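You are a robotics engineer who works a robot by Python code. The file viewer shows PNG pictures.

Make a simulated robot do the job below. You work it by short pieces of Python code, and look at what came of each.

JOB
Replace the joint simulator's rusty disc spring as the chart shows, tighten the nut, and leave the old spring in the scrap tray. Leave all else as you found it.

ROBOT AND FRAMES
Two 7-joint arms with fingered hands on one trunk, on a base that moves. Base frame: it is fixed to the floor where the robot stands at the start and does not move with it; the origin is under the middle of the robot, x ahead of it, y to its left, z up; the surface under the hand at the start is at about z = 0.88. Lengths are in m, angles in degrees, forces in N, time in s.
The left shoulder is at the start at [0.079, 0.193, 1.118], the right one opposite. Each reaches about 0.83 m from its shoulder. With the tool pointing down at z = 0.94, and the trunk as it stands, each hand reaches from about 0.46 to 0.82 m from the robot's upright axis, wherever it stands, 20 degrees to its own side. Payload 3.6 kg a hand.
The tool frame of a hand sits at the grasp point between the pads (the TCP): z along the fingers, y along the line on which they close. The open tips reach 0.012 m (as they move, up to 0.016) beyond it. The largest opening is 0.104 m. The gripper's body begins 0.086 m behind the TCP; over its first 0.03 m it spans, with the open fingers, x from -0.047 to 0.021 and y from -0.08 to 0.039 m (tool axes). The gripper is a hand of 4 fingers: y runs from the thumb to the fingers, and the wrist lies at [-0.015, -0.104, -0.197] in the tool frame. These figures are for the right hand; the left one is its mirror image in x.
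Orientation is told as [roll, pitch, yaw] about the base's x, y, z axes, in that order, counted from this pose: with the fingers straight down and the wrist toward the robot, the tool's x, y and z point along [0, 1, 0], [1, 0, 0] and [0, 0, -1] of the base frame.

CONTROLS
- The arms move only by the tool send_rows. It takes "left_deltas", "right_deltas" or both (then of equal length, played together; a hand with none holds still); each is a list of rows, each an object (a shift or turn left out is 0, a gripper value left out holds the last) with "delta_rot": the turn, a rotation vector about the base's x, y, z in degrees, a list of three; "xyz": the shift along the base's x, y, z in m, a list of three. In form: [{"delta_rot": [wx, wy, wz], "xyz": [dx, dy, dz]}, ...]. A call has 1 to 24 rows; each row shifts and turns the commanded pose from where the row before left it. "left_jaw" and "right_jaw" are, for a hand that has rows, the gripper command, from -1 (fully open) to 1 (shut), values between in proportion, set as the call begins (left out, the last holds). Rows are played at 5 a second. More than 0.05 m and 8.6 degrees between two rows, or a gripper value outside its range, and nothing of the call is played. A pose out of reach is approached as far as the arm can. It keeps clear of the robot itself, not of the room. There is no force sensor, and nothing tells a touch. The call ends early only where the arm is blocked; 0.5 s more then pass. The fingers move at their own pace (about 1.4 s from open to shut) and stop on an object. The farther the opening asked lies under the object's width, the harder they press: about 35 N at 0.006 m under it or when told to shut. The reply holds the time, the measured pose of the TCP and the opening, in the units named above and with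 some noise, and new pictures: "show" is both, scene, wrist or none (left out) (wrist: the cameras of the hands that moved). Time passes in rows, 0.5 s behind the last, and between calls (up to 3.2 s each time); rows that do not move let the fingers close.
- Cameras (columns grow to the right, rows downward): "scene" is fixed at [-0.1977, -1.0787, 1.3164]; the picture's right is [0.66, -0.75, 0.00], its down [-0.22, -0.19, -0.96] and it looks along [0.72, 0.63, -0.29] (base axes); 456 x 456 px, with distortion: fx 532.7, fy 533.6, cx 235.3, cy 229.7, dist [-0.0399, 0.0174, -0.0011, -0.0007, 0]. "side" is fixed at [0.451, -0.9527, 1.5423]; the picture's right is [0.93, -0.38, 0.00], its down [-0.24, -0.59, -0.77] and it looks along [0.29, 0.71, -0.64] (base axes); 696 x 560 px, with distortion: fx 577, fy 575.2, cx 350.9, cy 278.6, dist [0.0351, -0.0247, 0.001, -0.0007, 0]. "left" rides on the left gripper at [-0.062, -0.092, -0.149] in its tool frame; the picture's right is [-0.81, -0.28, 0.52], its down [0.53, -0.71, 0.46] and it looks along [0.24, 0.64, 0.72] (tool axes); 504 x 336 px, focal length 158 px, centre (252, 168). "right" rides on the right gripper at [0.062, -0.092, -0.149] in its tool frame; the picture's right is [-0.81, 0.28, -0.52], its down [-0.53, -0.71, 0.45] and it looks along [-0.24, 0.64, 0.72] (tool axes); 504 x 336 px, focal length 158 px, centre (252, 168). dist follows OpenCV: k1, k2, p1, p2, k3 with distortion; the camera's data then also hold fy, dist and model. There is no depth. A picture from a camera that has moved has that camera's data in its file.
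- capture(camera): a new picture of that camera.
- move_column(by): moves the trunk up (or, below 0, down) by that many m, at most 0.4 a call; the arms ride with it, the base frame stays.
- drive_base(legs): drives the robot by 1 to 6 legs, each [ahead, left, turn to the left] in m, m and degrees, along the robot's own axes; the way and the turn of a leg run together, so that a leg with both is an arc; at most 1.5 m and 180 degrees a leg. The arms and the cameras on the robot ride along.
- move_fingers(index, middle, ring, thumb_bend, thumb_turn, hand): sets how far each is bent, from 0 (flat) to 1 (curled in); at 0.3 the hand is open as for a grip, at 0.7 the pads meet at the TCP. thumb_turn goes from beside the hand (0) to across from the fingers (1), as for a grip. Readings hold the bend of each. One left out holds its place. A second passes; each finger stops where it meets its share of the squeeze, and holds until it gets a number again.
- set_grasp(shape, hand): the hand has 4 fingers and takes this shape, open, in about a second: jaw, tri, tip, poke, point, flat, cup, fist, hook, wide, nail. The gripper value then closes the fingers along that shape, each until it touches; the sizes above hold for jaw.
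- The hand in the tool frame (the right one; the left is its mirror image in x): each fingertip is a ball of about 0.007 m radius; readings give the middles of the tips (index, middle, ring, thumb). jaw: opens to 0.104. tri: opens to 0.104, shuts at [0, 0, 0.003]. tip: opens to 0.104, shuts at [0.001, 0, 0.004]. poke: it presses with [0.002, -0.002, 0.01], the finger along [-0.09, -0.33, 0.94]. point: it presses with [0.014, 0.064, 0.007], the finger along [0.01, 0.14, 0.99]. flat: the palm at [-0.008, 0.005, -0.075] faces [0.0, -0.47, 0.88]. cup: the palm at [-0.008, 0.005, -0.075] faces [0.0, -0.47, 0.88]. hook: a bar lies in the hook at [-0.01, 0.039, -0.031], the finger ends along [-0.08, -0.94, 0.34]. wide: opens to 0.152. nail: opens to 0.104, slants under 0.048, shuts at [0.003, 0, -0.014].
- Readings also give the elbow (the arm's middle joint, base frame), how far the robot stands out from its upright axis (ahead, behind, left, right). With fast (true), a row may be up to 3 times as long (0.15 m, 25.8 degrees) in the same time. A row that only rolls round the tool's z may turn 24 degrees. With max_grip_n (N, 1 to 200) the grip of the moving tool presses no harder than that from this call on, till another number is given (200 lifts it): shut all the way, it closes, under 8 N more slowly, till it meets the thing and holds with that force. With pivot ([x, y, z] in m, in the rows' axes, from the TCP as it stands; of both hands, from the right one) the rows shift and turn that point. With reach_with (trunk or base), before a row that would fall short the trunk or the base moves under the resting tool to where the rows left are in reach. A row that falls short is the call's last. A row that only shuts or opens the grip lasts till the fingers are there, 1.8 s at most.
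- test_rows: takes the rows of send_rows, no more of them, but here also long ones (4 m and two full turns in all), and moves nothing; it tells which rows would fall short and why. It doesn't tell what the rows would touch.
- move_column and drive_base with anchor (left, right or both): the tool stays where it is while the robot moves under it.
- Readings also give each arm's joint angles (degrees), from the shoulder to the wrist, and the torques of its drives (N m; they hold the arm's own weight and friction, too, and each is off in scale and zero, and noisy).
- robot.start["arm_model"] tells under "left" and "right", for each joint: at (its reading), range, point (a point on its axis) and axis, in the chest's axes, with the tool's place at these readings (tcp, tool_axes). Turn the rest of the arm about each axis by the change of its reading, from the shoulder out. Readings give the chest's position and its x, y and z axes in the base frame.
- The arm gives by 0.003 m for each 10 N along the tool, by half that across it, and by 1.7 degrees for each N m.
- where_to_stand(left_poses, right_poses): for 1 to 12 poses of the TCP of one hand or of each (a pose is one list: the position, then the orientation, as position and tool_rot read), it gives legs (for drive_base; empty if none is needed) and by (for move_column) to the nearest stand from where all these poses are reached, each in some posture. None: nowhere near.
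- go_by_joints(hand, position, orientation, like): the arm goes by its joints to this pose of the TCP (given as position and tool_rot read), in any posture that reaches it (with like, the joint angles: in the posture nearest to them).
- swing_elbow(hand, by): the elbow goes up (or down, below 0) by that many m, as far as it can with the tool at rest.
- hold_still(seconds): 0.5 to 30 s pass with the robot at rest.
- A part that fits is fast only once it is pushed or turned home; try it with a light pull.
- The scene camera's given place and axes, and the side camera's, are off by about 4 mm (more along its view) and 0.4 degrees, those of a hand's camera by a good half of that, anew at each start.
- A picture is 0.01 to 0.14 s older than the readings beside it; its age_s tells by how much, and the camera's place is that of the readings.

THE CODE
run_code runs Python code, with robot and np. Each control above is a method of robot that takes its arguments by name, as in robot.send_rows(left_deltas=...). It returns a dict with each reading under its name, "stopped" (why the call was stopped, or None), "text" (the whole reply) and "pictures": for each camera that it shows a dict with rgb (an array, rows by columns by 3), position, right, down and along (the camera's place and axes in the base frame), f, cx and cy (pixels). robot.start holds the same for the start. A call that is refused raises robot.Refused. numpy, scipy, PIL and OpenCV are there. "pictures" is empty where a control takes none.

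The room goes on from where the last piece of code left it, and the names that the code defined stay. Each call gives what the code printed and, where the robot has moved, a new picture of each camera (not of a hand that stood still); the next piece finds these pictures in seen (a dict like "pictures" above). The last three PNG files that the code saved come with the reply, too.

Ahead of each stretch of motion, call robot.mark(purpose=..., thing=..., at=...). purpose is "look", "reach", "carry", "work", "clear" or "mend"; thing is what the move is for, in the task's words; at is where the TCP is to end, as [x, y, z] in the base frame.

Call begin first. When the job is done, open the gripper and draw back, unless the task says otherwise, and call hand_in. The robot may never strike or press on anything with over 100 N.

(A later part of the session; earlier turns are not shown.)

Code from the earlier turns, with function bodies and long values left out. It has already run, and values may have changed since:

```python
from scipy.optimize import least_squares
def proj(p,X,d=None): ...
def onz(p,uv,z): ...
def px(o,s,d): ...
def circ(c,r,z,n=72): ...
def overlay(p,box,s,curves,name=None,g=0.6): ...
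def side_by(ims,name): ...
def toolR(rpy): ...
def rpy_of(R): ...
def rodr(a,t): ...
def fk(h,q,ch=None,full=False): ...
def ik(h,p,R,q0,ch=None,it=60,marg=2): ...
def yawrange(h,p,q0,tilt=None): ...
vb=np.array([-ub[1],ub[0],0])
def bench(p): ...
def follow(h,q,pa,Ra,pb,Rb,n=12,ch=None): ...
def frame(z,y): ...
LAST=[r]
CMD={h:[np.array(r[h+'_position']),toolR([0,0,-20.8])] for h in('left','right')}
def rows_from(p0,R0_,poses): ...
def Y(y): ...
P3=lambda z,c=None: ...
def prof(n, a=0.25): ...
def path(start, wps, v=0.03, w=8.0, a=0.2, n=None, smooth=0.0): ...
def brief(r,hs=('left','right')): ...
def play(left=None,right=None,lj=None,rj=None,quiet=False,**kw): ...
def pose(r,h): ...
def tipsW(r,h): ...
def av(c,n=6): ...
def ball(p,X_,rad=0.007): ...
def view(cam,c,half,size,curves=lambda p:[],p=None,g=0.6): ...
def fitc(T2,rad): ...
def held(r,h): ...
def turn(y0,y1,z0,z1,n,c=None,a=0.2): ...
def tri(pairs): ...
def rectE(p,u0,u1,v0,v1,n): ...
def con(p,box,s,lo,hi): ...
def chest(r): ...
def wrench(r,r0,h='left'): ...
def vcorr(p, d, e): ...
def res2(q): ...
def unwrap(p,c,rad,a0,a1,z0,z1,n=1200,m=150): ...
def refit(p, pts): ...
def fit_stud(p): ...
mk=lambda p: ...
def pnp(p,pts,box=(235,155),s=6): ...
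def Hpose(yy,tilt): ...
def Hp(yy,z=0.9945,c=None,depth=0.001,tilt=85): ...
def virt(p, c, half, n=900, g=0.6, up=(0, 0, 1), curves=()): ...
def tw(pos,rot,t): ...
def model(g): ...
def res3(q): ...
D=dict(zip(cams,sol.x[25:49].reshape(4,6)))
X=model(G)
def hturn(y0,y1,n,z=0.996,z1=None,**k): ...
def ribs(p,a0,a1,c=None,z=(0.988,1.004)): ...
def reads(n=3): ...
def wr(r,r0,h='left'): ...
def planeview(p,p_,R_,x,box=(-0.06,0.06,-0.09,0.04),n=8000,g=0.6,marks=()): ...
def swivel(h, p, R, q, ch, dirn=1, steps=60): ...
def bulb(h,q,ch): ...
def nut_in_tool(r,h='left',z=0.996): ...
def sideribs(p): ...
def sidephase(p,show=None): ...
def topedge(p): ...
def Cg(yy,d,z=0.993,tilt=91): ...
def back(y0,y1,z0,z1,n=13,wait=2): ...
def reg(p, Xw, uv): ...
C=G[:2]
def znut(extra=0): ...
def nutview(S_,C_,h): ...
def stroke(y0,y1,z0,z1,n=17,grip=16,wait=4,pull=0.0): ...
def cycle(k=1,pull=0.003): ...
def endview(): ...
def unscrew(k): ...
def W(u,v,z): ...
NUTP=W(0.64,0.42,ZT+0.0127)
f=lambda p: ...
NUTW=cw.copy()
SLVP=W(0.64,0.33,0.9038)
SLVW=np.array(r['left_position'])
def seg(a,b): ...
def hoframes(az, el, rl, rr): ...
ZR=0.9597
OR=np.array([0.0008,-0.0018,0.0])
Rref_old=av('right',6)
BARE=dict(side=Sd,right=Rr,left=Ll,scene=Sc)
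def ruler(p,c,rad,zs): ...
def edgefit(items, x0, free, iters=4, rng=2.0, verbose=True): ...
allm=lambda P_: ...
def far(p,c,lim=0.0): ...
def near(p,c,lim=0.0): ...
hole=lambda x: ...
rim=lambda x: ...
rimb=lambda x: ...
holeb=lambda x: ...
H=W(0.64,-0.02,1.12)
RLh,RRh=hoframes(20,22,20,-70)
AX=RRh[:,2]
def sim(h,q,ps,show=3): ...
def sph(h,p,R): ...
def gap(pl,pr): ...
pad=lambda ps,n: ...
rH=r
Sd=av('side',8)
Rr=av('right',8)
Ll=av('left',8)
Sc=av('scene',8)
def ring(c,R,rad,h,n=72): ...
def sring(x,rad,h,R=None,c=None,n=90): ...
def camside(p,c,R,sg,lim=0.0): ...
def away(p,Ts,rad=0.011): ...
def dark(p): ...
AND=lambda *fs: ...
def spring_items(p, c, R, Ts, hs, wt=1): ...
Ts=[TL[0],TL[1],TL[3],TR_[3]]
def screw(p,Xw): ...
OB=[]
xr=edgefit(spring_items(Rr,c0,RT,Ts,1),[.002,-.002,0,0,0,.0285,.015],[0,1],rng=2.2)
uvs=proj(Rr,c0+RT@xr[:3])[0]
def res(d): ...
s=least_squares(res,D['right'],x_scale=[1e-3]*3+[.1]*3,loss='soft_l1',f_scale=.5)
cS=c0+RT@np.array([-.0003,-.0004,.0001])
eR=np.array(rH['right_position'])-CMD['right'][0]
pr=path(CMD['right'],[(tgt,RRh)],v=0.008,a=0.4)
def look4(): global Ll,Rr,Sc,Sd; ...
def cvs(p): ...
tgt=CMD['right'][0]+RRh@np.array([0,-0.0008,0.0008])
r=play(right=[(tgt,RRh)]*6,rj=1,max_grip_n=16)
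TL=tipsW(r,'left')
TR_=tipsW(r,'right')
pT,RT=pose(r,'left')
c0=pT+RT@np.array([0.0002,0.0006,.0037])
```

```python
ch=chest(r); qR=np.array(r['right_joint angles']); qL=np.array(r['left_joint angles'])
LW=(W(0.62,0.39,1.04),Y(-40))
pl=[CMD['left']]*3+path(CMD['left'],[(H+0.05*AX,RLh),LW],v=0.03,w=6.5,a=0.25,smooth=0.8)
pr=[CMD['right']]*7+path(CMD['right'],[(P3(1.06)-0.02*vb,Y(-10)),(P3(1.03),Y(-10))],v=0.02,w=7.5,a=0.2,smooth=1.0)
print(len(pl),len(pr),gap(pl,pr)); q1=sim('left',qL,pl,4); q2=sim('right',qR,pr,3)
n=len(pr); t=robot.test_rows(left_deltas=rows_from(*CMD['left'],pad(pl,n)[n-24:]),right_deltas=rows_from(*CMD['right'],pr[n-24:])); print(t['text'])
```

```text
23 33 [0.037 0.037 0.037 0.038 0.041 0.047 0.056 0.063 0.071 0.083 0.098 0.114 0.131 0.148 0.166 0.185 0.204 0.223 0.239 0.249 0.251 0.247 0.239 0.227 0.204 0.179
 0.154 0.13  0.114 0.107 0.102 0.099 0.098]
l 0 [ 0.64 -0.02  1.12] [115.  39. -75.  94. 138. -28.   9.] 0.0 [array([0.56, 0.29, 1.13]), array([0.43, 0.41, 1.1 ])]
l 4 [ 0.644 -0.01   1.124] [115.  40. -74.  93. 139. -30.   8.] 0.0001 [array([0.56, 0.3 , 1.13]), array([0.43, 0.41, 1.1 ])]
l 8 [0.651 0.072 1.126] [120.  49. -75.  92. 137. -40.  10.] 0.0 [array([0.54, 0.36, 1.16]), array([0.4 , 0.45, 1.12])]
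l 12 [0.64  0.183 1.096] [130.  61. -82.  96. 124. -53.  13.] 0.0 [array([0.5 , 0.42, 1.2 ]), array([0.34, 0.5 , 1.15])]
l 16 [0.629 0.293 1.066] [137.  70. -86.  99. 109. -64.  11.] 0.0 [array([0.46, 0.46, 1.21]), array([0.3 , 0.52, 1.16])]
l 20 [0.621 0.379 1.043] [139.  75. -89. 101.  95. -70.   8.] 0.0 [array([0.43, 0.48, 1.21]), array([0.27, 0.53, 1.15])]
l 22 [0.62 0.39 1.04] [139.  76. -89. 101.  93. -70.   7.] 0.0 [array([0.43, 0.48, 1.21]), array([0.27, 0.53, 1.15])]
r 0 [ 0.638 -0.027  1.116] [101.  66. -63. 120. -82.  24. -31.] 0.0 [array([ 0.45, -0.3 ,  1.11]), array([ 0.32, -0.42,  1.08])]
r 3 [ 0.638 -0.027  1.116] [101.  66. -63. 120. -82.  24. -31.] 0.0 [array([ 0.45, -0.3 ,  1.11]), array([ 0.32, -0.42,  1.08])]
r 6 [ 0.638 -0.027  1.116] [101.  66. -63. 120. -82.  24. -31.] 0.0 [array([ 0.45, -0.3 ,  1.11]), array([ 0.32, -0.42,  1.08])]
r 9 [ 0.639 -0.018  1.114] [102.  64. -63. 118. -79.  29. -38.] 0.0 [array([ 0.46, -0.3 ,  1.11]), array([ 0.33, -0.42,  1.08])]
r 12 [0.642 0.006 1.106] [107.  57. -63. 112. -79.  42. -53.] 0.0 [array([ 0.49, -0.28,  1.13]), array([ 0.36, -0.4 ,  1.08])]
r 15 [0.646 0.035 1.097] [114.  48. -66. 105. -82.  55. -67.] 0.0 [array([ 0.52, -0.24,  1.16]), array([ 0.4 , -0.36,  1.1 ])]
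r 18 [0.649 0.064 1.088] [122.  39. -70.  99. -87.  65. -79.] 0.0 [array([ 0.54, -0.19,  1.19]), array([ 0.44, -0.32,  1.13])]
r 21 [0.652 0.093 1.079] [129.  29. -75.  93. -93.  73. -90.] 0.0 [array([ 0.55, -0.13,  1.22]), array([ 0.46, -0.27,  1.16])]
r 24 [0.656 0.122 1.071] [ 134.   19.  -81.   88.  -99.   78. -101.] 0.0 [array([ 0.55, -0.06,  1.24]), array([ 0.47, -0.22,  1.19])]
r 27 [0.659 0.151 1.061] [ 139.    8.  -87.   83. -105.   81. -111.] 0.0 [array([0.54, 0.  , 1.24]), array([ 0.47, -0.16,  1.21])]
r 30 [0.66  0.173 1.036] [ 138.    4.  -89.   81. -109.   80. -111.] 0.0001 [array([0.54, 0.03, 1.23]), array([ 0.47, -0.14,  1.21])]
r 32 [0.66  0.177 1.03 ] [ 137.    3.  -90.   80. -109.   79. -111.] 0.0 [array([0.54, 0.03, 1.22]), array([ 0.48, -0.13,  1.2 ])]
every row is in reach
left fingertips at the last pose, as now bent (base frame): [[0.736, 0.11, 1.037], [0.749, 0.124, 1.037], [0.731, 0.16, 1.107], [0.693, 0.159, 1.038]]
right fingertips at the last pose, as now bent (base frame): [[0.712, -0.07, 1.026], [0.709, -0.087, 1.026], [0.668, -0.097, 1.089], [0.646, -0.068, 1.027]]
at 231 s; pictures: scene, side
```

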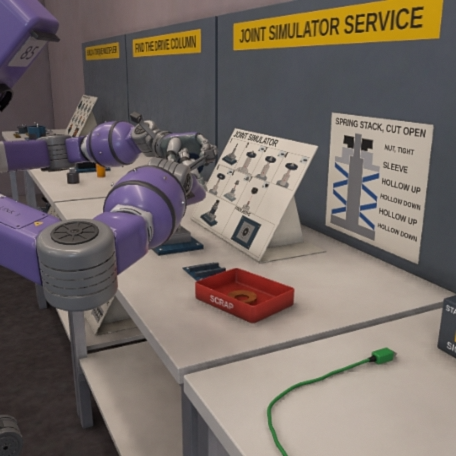

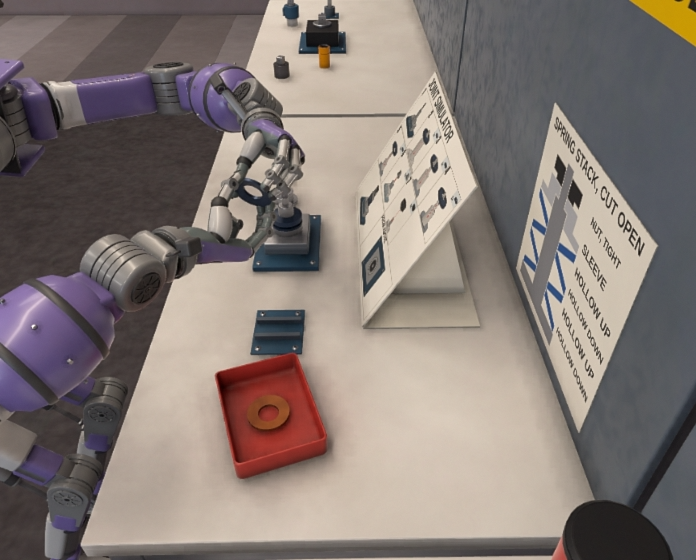

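```python
pl=[CMD['left']]*3+path(CMD['left'],[(H+0.05*AX,RLh)],v=0.016,a=0.35)
robot.mark(purpose='clear',thing='new disc spring, now in the right hand',at=[float(x) for x in pl[-1][0]])
r=play(left=pl,lj=-0.3); brief(r,['right']); ctR=held(r,'right')
look4(); TL=tipsW(r,'left'); TR_=tipsW(r,'right'); pT,RT=pose(r,'right'); c0=pT+RT@np.array([0.0,-0.0003,.0033])
Ts=[TR_[0],TR_[1],TR_[3]]; x0=[0,0,0,0,0,.0287,.0152]
x=edgefit(sum([spring_items(p,c0,RT,Ts,-1) for p in[Sd,Ll]],[]),x0,[0,1,2,3,4],rng=2.2); print('tilt',np.degrees(x[3:5]*30).round(1)); xin=x
def cvs(p): return [sring(x,x[5],-.0023),sring(x,x[5],.0023),sring(x,x[6],.0048),sring(x,x[6],.0002)]+[ball(p,TR_[i]) for i in(0,1,3)]
side_by([virt(p,c0,.05,460,curves=cvs(p)) for p in(Sd,Ll,Rr)],'a.png')
```

```text
t 233.6 stopped None
left [0.6199, -0.2168, 1.1383] [-66.9, -18.4, -49.3] w 0.0687 err mm [ 0.3 -0.5 -0.4]
  tips [[-0.0075, 0.0415, 0.0041], [0.0097, 0.0409, 0.0039], [0.0253, -0.0063, -0.0564], [0.0001, -0.0416, 0.0029]] bend [0.44, 0.44, 0.95, 0.43, 0.99]
  q [114.2, 41.2, -70.1, 88.7, 140.9, -36.6, 6.8] tau [16.57, -0.41, 9.83, 0.1, 0.56, 0.52, -0.01]
t 233.6 stopped None
right [0.5858, -0.2562, 1.1166] [139.7, 60.7, 4.6] w 0.0481 err mm [0.7 0.5 0.2]
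  tips [[0.0101, 0.0306, 0.0038], [-0.0098, 0.0313, 0.0038], [-0.025, -0.0036, -0.0648], [0.0001, -0.0343, 0.0027]] bend [0.52, 0.51, 1.0, 0.51, 1.0]
  q [100.5, 65.5, -62.9, 120.1, -81.0, 24.6, -31.8] tau [10.42, 2.04, 7.51, -0.56, 0.13, -1.26, 0.1]
centre in tool [-0.001  -0.0009  0.0033] radius 0.0334 world [ 0.5867 -0.2533  1.1183]
[-0.0008 -0.0023 -0.0012 -0.0006  0.0006  0.0287  0.0152] rms 0.51 [26, 23, 39, 32, 27, 20, 38, 34]
tilt [-1.1  1.1]
at 234 s; pictures: scene, left, side, a.png
```

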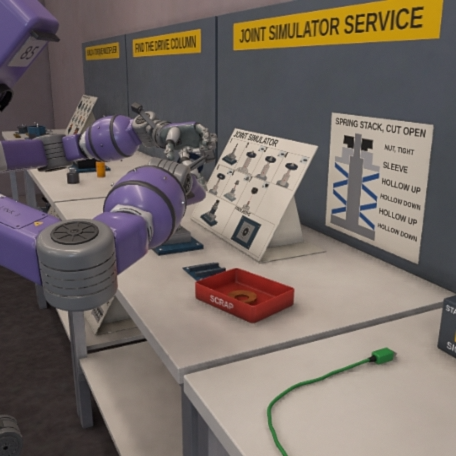

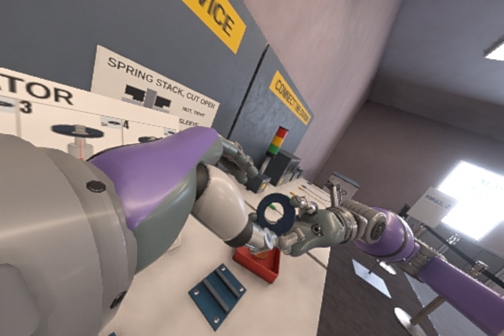

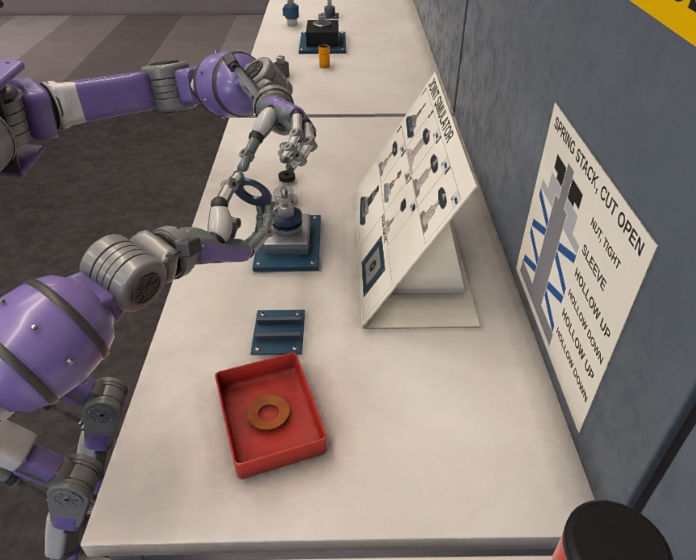

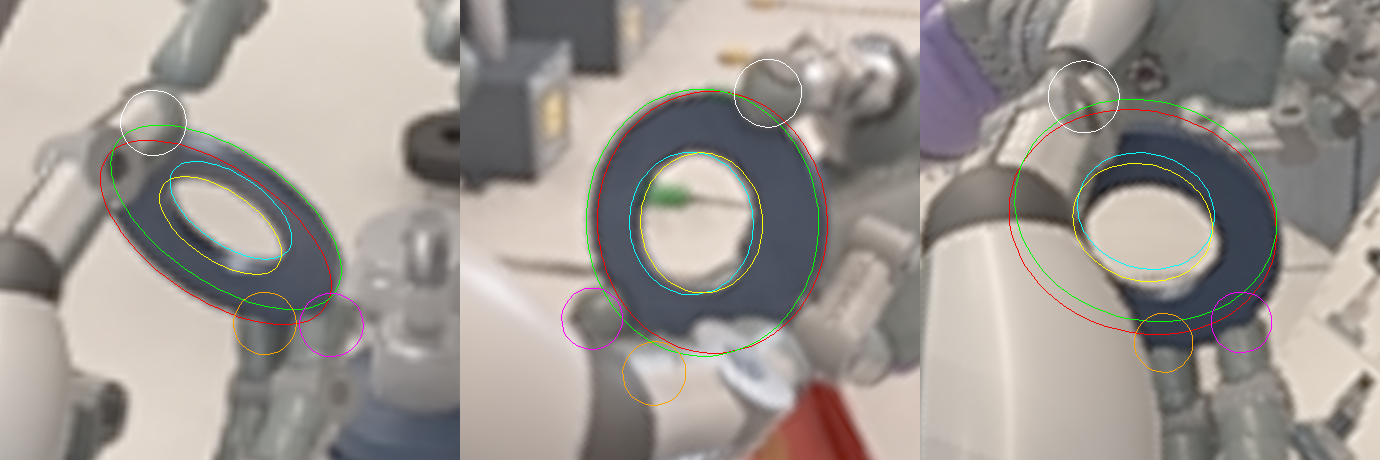

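```python
pl=path(CMD['left'],[LW],v=0.034,w=6.5,a=0.25)
pr=path(CMD['right'],[(P3(1.052)+OR,Y(-10)),(P3(0.984)+OR,Y(-10))],v=0.02,w=8.0,a=0.15,smooth=0.8)
print(len(pl),len(pr),gap(pl,pr).min(),[bench(p).round(3) for p,R in pr[-9:]],max(np.linalg.norm(x['delta_rot']) for x in rows_from(*CMD['right'],pr)))
```

```text
15 25 0.062 [array([0.658, 0.145, 1.062]), array([0.659, 0.157, 1.058]), array([0.66 , 0.168, 1.054]), array([0.661, 0.174, 1.044]), array([0.661, 0.175, 1.025]), array([0.661, 0.175, 1.007]), array([0.661, 0.175, 0.994]), array([0.661, 0.175, 0.987]), array([0.661, 0.175, 0.984])] 7.79609840858307
at 234 s; pictures: none, as the robot has not moved
```

```python
pr=path(CMD['right'],[(P3(1.052)+OR,Y(-10)),(P3(0.984)+OR,Y(-10))],v=0.02,w=8.0,a=0.15,smooth=0.8,n=24)
robot.mark(purpose='carry',thing='new disc spring onto the post, hollow up',at=[float(x) for x in P3(ZR)+OR])
r=play(left=pl,right=pr); ctR=held(r,'right')
def look4(n=10):
    global Sd,Rr,Ll,Sc
    Sd=av('side',n); Rr=av('right',n); Ll=av('left',n); Sc=av('scene',n)
look4(); TR_=tipsW(r,'right'); pT,RT=pose(r,'right'); c0=pT+RT@np.array([0.0,-0.001,.003])
def cvs(p): return [circ(C,.0287,c0[2]+.0023),circ(C,.0287,c0[2]-.0023),circ(C,.0287,.949),circ(C,.0287,.940),circ(C,.0138,.968),circ(C,.005,1.007)]
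side_by([virt(p,P3(.97),.05,650,curves=cvs(p)) for p in(Sd,Ll)],'a.png'); side_by([virt(p,P3(.97),.05,650,curves=cvs(p)) for p in(Sc,Rr)],'b.png')
```

```text
t 238.7 stopped None
left [0.721, 0.1368, 1.039] [-0.1, 0.0, -39.8] w 0.0688 err mm [ 1.7 -1.3 -1. ]
  tips [[-0.0075, 0.0415, 0.0041], [0.0097, 0.0409, 0.0039], [0.0253, -0.0063, -0.0564], [0.0001, -0.0416, 0.0029]] bend [0.44, 0.44, 0.95, 0.43, 0.99]
  q [137.9, 75.8, -87.3, 101.2, 92.8, -70.6, 7.9] tau [10.83, -3.81, 9.44, -2.07, -0.14, 0.56, 0.02]
right [0.6791, -0.0733, 0.9825] [-0.2, 0.1, -9.9] w 0.0479 err mm [-0.4  3.4 -1.5]
  tips [[0.0094, 0.031, 0.0037], [-0.0082, 0.0312, 0.0036], [-0.025, -0.0036, -0.0648], [0.0001, -0.0343, 0.0027]] bend [0.52, 0.51, 1.0, 0.53, 1.0]
  q [134.7, 3.1, -94.8, 82.7, -111.8, 75.2, -106.8] tau [15.04, 1.81, 7.67, -2.54, -0.56, -0.42, 0.23]
centre in tool [ 0.0002 -0.001   0.0032] radius 0.0333 world [ 0.6781 -0.0729  0.9793]
at 239 s; pictures: scene, right, left, side, a.png, b.png
```

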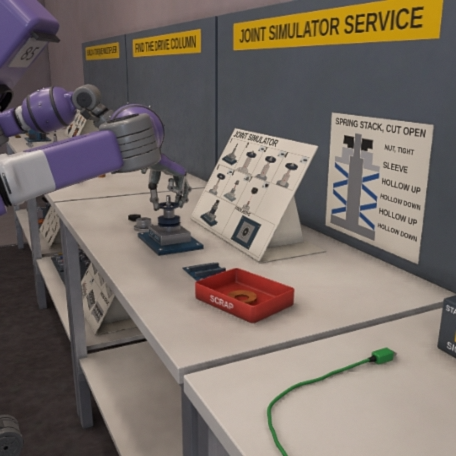

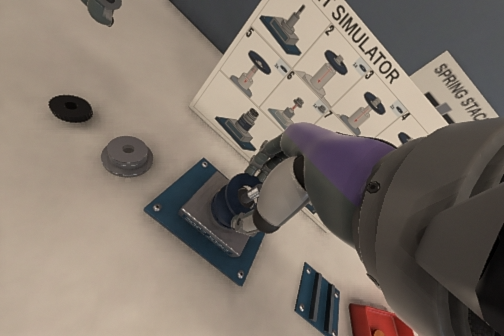

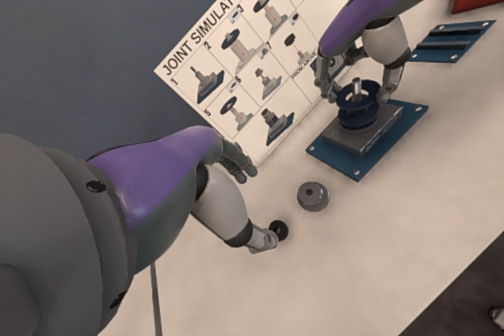

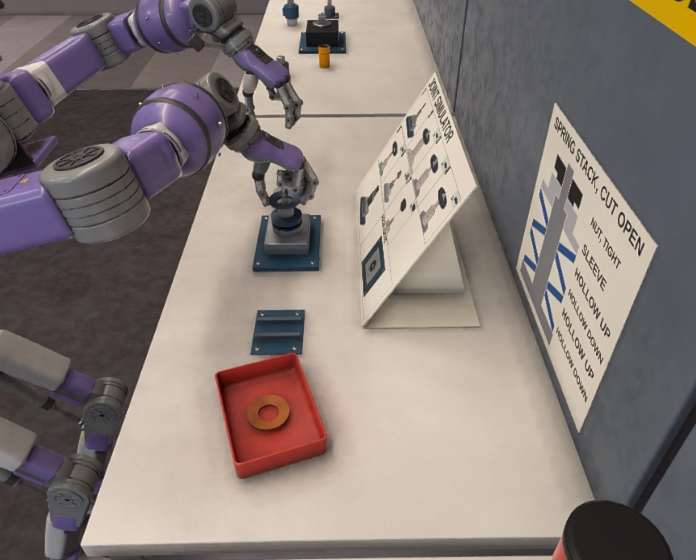

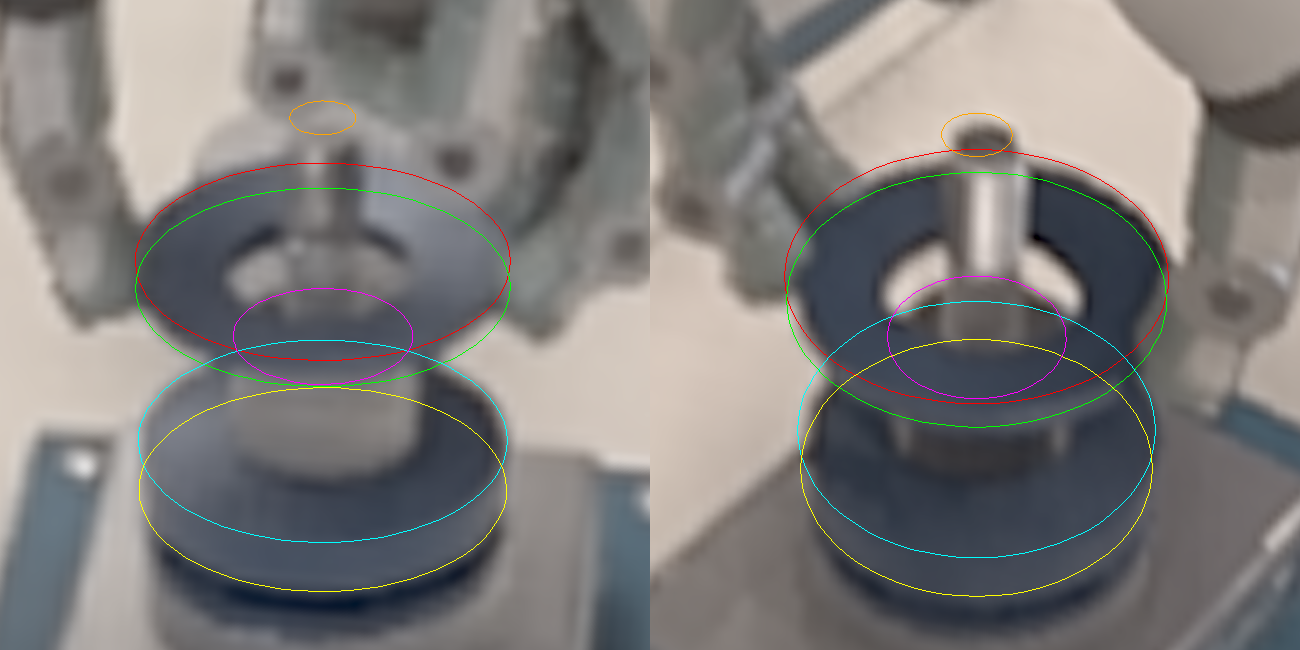

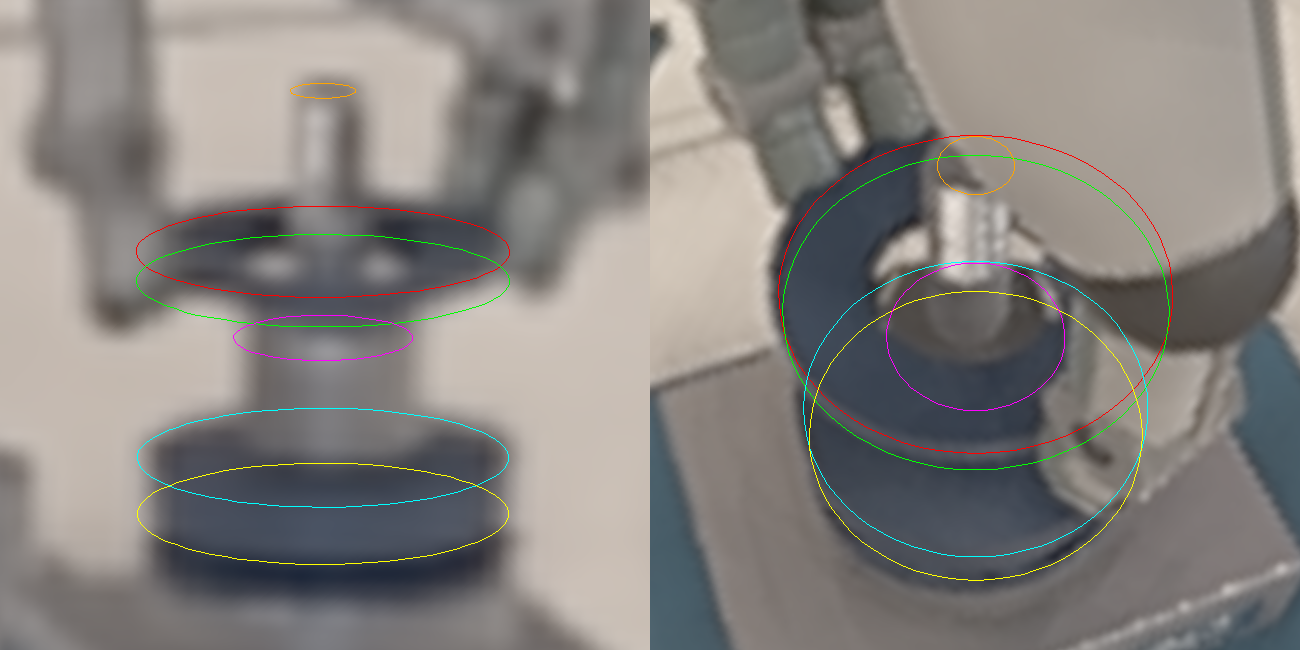

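```python
def rightdir(p,c):
    d=np.array(c)-p['position']; a=np.cross(d,[0,0,1.]); return (a/np.linalg.norm(a))[:2]
A_=np.array([rightdir(p,P3(.97)) for p in(Sd,Ll,Sc,Rr)]); print(A_.round(2),np.linalg.lstsq(A_,[-1.1,-.45,-.9,-1.2],rcond=None)[:2])
O2=OR+[0.0004,-0.0008,0]
r=play(right=[(P3(0.981)+O2,Y(-10)),(P3(0.9785)+O2,Y(-10))]); ctR=held(r,'right')
look4(); pT,RT=pose(r,'right'); c0=pT+RT@np.array([0.0,-0.001,.003])
vl=lambda p:[np.array([P3(z,C) for z in(.94,1.01)])]
side_by([virt(p,P3(.97,C),.04,650,curves=vl(p),g=.5) for p in(Sd,Ll)],'a.png'); side_by([virt(p,P3(.97,C),.04,650,curves=vl(p),g=.5) for p in(Sc,Rr)],'b.png')
```

```text
[[ 0.97 -0.25]
 [-0.95 -0.3 ]
 [ 0.75 -0.66]
 [-0.69 -0.72]] (array([-0.1917,  1.7011]), array([0.3977]))
t 239.6 stopped None
right [0.6796, -0.0745, 0.9778] [-0.1, 0.1, -9.9] w 0.0479 err mm [-0.3  3.  -0.7]
  tips [[0.0094, 0.031, 0.0037], [-0.0082, 0.0312, 0.0036], [-0.025, -0.0036, -0.0648], [0.0001, -0.0343, 0.0027]] bend [0.52, 0.51, 1.0, 0.53, 1.0]
  q [134.2, 3.2, -95.1, 82.8, -112.3, 74.9, -106.6] tau [15.09, 1.28, 7.37, -2.59, -0.63, -0.56, 0.26]
centre in tool [ 0.0002 -0.001   0.0032] radius 0.0333 world [ 0.6786 -0.0741  0.9746]
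at 240 s; pictures: scene, right, side, a.png, b.png
```

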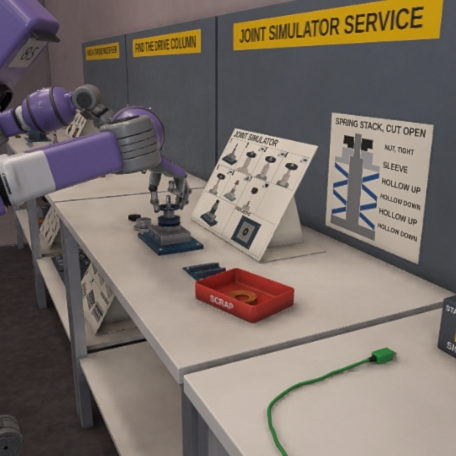

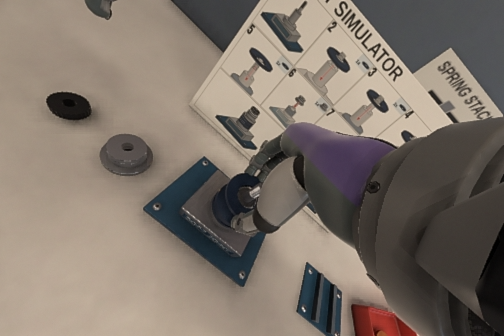

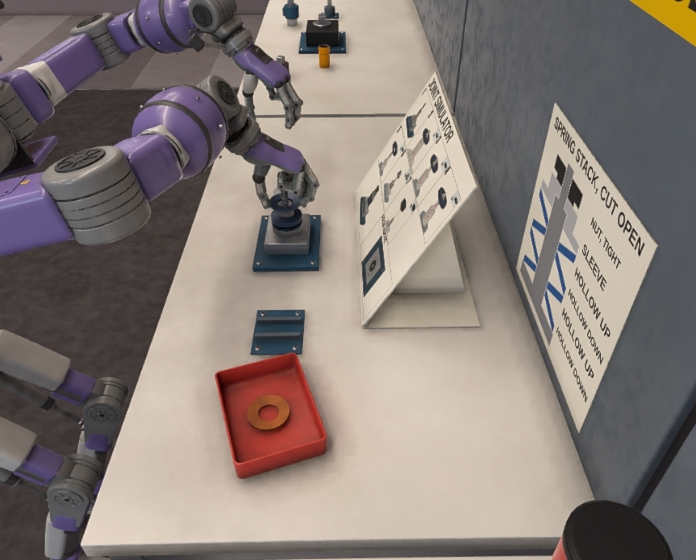

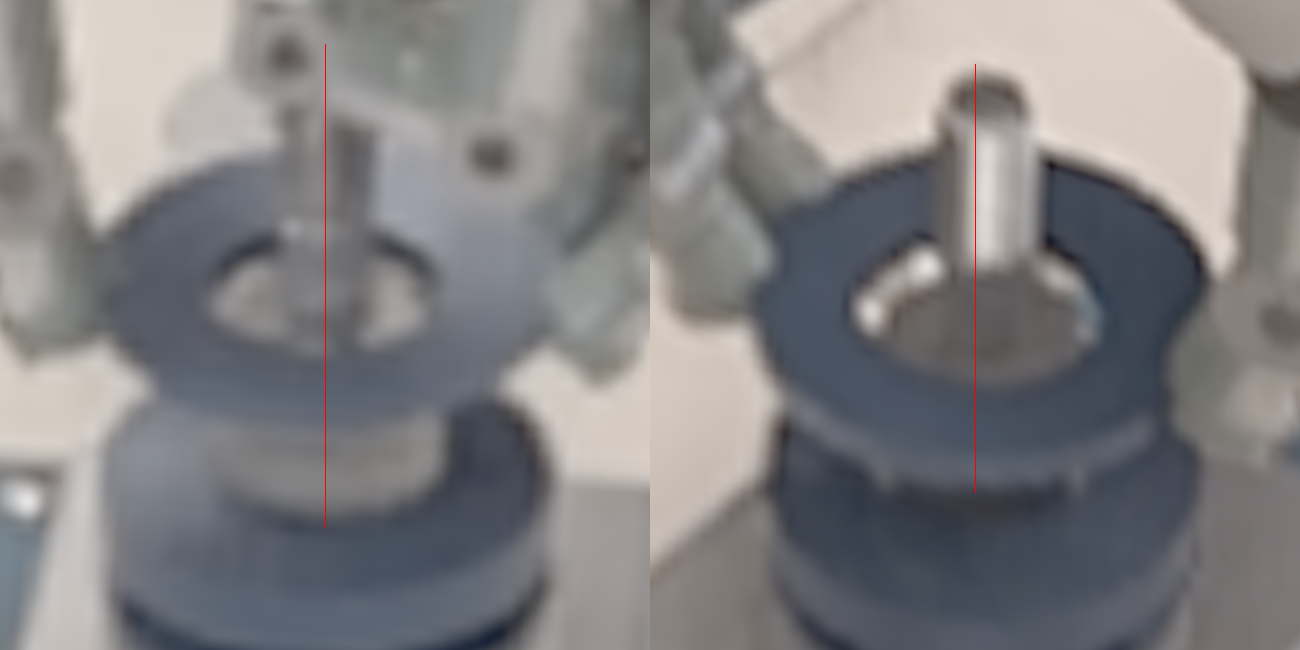

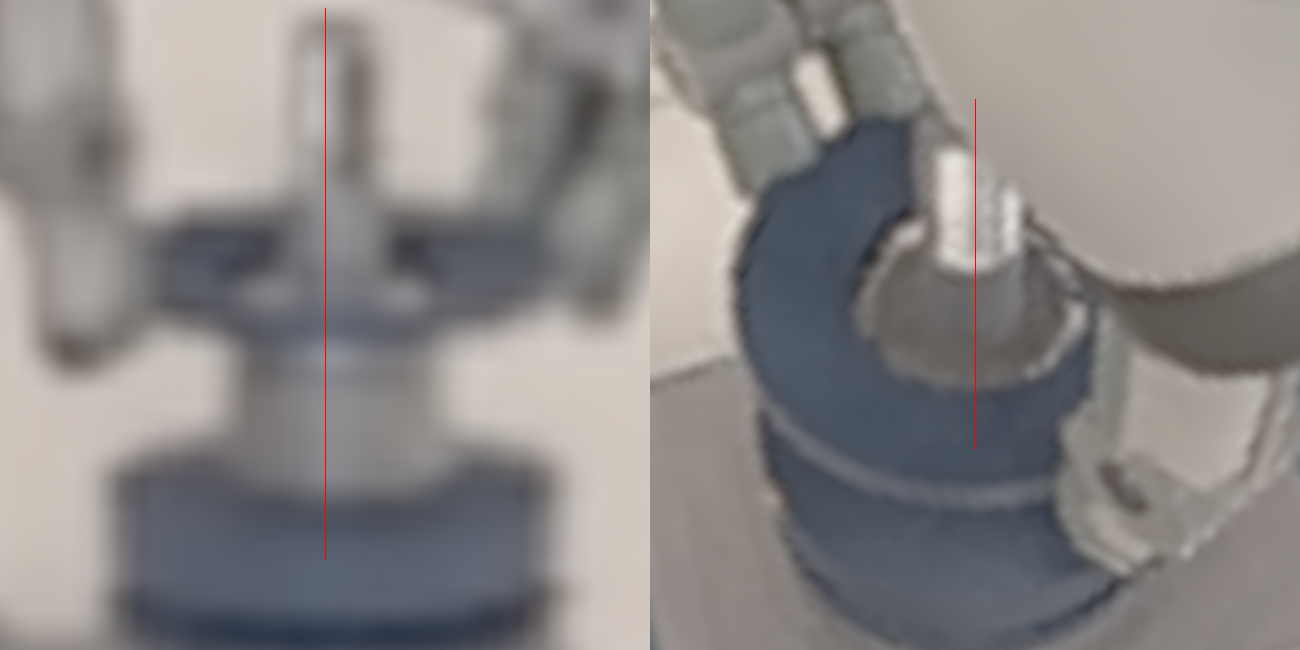

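```python
O2=O2+[0,-0.0008,0]; r0=r
r=play(right=[(P3(z)+O2,Y(-10)) for z in(0.977,0.9745,0.972,0.969,0.966,0.963,0.961,0.9598)]); ctR=held(r,'right'); w_=wr(r,r0,'right')
look4(); pT,RT=pose(r,'right')
def cvs(p): return [circ(C,.0285,.957),circ(C,.0285,.9525),circ(C,.0285,.949),circ(C,.0285,.940)]
side_by([virt(p,P3(.96,C),.045,650,curves=cvs(p),g=.5) for p in(Sd,Ll)],'a.png'); side_by([virt(p,P3(.96,C),.045,650,g=.5) for p in(Sc,Rr)],'b.png')
```

```text
t 241.5 stopped None
right [0.6794, -0.076, 0.9589] [-0.1, 0.1, -9.9] w 0.0479 err mm [-0.5  2.3 -0.9]
  tips [[0.0102, 0.0323, 0.0041], [-0.0086, 0.0314, 0.0045], [-0.025, -0.0036, -0.0648], [0.0004, -0.0324, 0.0036]] bend [0.51, 0.51, 1.0, 0.53, 1.0]
  q [132.6, 3.5, -96.4, 83.8, -114.1, 73.7, -105.1] tau [15.22, 1.1, 6.81, -2.45, -0.4, -0.14, 0.15]
centre in tool [0.0023 0.0004 0.004 ] radius 0.0329 world [ 0.6802 -0.0738  0.9549]
dtau [ 0.13 -0.18 -0.56  0.14  0.23  0.42 -0.11] F [-2.1 -1.   0.1] M [-0.06  0.02  0.  ] sd Mz 0.08
at 242 s; pictures: scene, right, side, a.png, b.png
```

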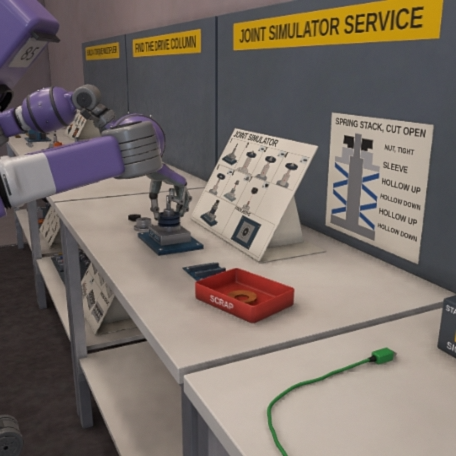

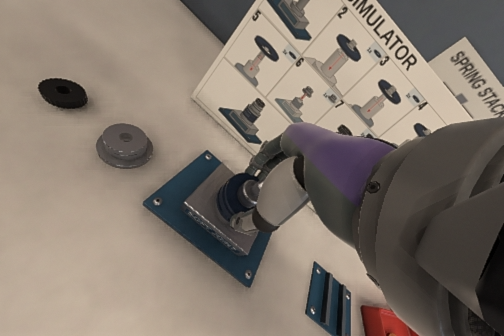

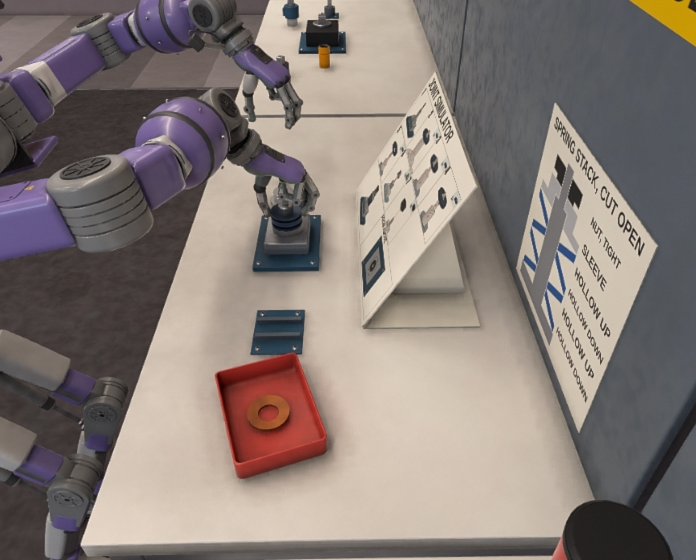

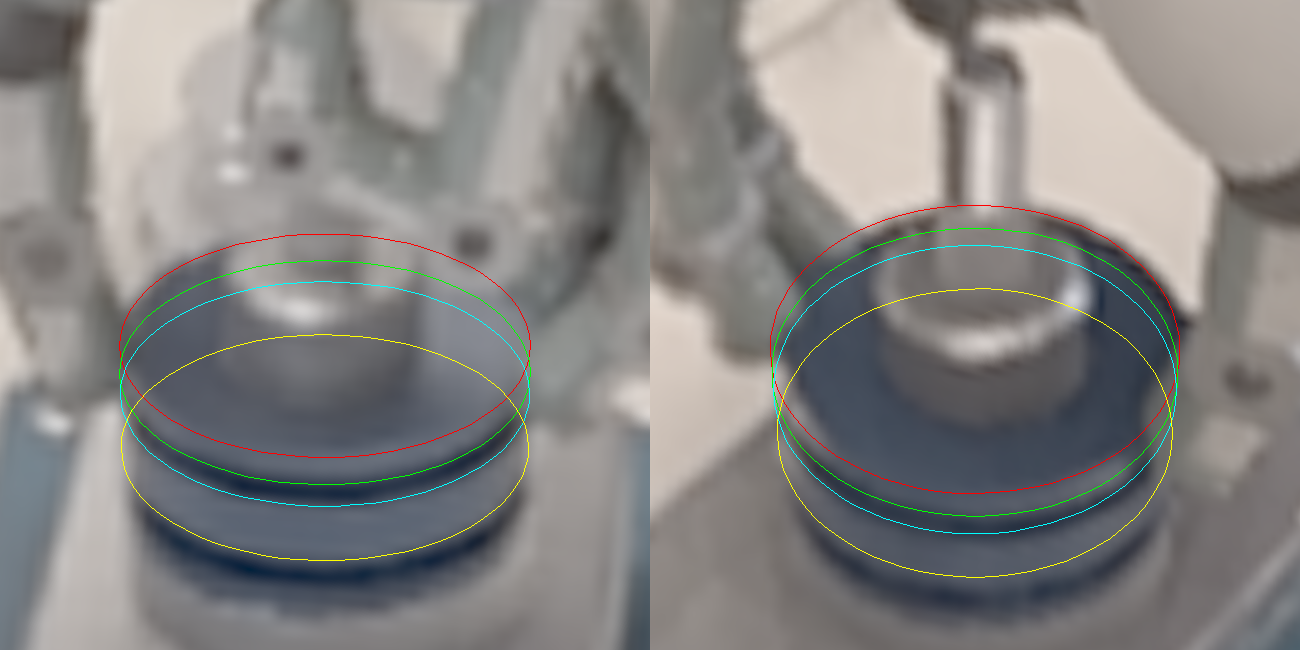

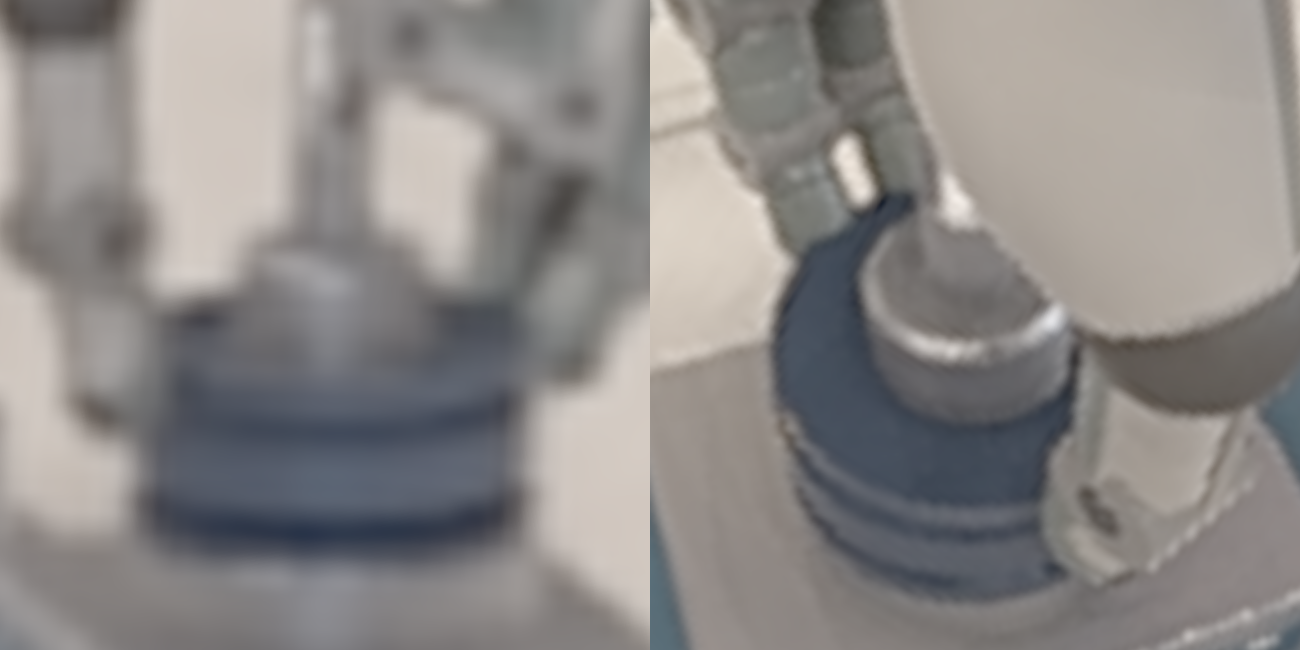

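```python
last=None
for i,x_ in enumerate(LAST):
    p=np.array(x_['right_position'])
    if last is None or np.linalg.norm(p-last)>0.02: print(i,x_['clock'],bench(p).round(3),x_['right_tool_rot'],x_['right_joint angles']); last=p
print(robot.start['right_position'],robot.start['right_tool_rot'])
for i,x_ in enumerate(LAST):
    if 185<x_['clock']<201: print(i,x_['clock'],x_['left_position'],x_['left_tool_rot'],x_['left_width'],[x_['left_fingertips'][k] for k in(0,1,3)])
print(SLVP,SLVW,NUTP,NUTW)
# where the sleeve and the nut stand
S0=np.array(SLVP[:2]); N0=np.array(NUTP[:2])
def cvs(p): return [circ(S0,.028,.8807),circ(S0,.028,.8887),circ(S0,.02,.9097),circ(S0,.007,.9097),circ(N0,.018,.8842),circ(N0,.018,.8952),circ(N0,.006,.8952)]
side_by([virt(p,[*(S0+N0)/2,.9],.085,700,curves=cvs(p),g=.6) for p in(Ll,Rr)],'a.png')
```

```text
0 1.9 [ 0.576 -0.224  1.152] [0.0, -0.1, -20.8] [117.6, 55.1, -35.0, 110.8, -105.4, 115.0, -138.8]
67 200.0 [ 0.639 -0.03   1.071] [-0.2, 0.2, -10.1] [121.6, 34.7, -62.0, 106.9, -113.8, 97.0, -126.4]
68 206.4 [0.658 0.178 0.959] [-0.2, 0.1, -10.1] [117.8, 2.5, -77.9, 83.9, -129.5, 87.4, -113.1]
70 210.3 [0.66  0.176 1.04 ] [-0.2, 0.1, -10.1] [126.0, 1.0, -72.9, 79.5, -122.7, 92.0, -117.5]
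71 215.0 [ 0.659 -0.231  0.895] [-0.2, 0.1, -49.6] [104.4, 58.3, -72.6, 110.3, -133.7, 88.1, -102.2]
72 221.0 [ 0.61  -0.189  1.1  ] [139.8, 60.6, 4.6] [80.3, 88.5, -48.3, 111.0, -23.3, 37.6, -90.6]
74 227.3 [ 0.627 -0.053  1.106] [139.6, 60.5, 4.6] [95.6, 71.0, -59.8, 121.4, -70.2, 23.9, -43.5]
75 229.0 [ 0.638 -0.027  1.115] [139.7, 60.7, 4.6] [100.4, 65.6, -62.9, 120.1, -80.9, 24.5, -32.0]
78 238.7 [0.659 0.178 0.982] [-0.2, 0.1, -9.9] [134.7, 3.1, -94.8, 82.7, -111.8, 75.2, -106.8]
80 241.5 [0.661 0.176 0.959] [-0.1, 0.1, -9.9] [132.6, 3.5, -96.4, 83.8, -114.1, 73.7, -105.1]
[0.4821, -0.2709, 1.1538] [0.0, 0.0, -0.1]
63 186.1 [0.7507, 0.1601, 0.8955] [0.1, 0.0, -20.7] 0.028 [[-0.0074, 0.0213, 0.0041], [0.008, 0.0214, 0.0042], [-0.0006, -0.0241, 0.0035]]
64 191.4 [0.6784, -0.074, 0.9807] [0.1, 0.0, -20.7] 0.0637 [[-0.0095, 0.0374, 0.0037], [0.0082, 0.0378, 0.0034], [0.0003, -0.0396, 0.0029]]
65 193.5 [0.6792, -0.0752, 0.9814] [0.1, 0.0, -20.7] 0.0343 [[-0.0088, 0.0248, 0.0039], [0.0083, 0.0228, 0.0036], [0.0001, -0.0259, 0.0028]]
66 195.8 [0.6799, -0.075, 1.0445] [0.1, 0.0, -20.8] 0.0333 [[-0.0088, 0.0248, 0.0039], [0.0083, 0.0228, 0.0036], [0.0001, -0.0259, 0.0028]]
67 200.0 [0.7167, 0.0743, 0.9049] [0.1, 0.0, -20.8] 0.0328 [[-0.0088, 0.0239, 0.0037], [0.0086, 0.0229, 0.0043], [0.0013, -0.0268, 0.0038]]
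[0.7162 0.075  0.9038] [0.7167 0.0743 0.9049] [0.7488 0.1588 0.8934] [0.7498 0.1605 0.8914]
at 242 s; pictures: a.png
```

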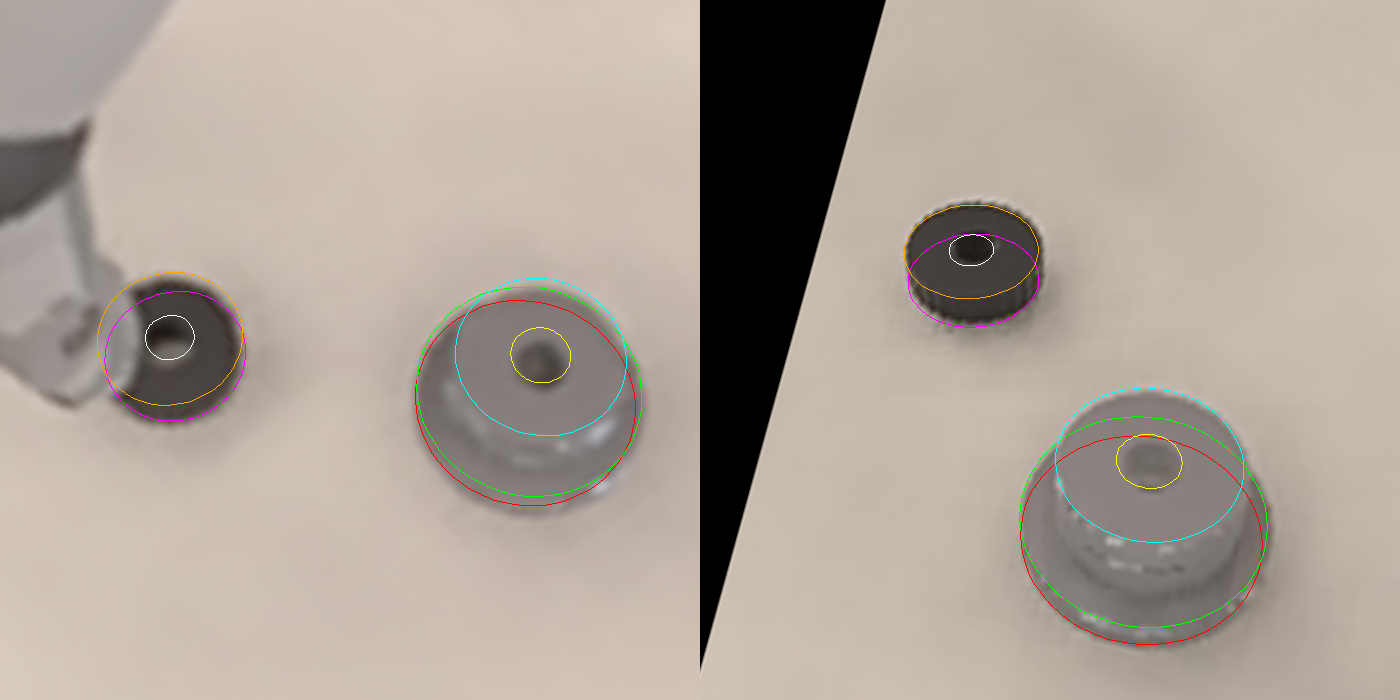

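```python
REST=(W(0.576,-0.2,1.15),Y(-21))
pr=[CMD['right']]*3+path(CMD['right'],[(P3(1.05)+O2,Y(-10)),REST],v=0.03,w=6,a=0.2,smooth=0.9)
SG=np.array([0.7158,0.0750,0.9036])
pl=path(CMD['left'],[(SG+[0,0,0.045],Y(-21)),(SG,Y(-21))],v=0.018,w=5,a=0.3,smooth=0.8); pl=[CMD['left']]*(len(pr)-len(pl))+pl
print(len(pr),gap(pl,pr),[bench(p).round(3) for p,R in pr[3:10]])
robot.mark(purpose='reach',thing='sleeve',at=[float(x) for x in SG])
r=play(left=pl,right=pr,lj=-0.3,rj=-0.5)
look4(); TL=tipsW(r,'left'); SEAT=dict(side=Sd,scene=Sc,left=Ll)
def cvs(p): return [circ(C,.0285,.957),circ(C,.0285,.9525),circ(C,.0285,.949),circ(C,.0285,.940)]
side_by([virt(p,P3(.96,C),.045,460,g=.5) for p in(Sd,Sc,Ll)],'a.png')
side_by([virt(Ll,[*S0,.9],.06,650,curves=[circ(S0,.028,.8807),circ(S0,.02,.9097),circ(S0,.007,.9097)]+[ball(Ll,TL[i]) for i in(0,1,3)])],'b.png')
```

```text
24 [0.121 0.121 0.121 0.12  0.115 0.109 0.103 0.105 0.121 0.145 0.17  0.195 0.216 0.235 0.253 0.271 0.29  0.31  0.332 0.361 0.391 0.412 0.425 0.429] [array([0.662, 0.174, 0.963]), array([0.662, 0.174, 0.974]), array([0.662, 0.174, 0.991]), array([0.662, 0.174, 1.015]), array([0.661, 0.17 , 1.04 ]), array([0.657, 0.152, 1.055]), array([0.651, 0.125, 1.063])]
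t 247.8 stopped None
left [0.7167, 0.0749, 0.9032] [-0.1, 0.2, -20.6] w 0.0688 err mm [ 0.9 -0.1 -0.4]
  tips [[-0.0075, 0.0415, 0.0041], [0.0097, 0.0409, 0.0039], [0.0253, -0.0063, -0.0564], [0.0001, -0.0416, 0.0029]] bend [0.44, 0.44, 0.95, 0.43, 0.99]
  q [122.5, 69.2, -95.1, 112.6, 60.6, -60.8, 52.0] tau [12.08, -1.08, 9.45, -1.49, -0.66, 0.39, 0.1]
right [0.4646, -0.3946, 1.1478] [0.1, 0.0, -20.7] w 0.0789 err mm [ 0.6  1.  -2.2]
  tips [[0.0077, 0.0459, 0.0043], [-0.0077, 0.0458, 0.0044], [-0.0251, -0.0066, -0.0562], [0.0002, -0.0469, 0.0031]] bend [0.4, 0.4, 0.95, 0.4, 0.99]
  q [150.1, 63.3, -79.4, 113.1, -92.1, 94.2, -130.8] tau [9.46, -3.56, 6.32, -3.93, -0.3, -0.52, 0.15]
at 248 s; pictures: scene, right, left, side, a.png, b.png
```

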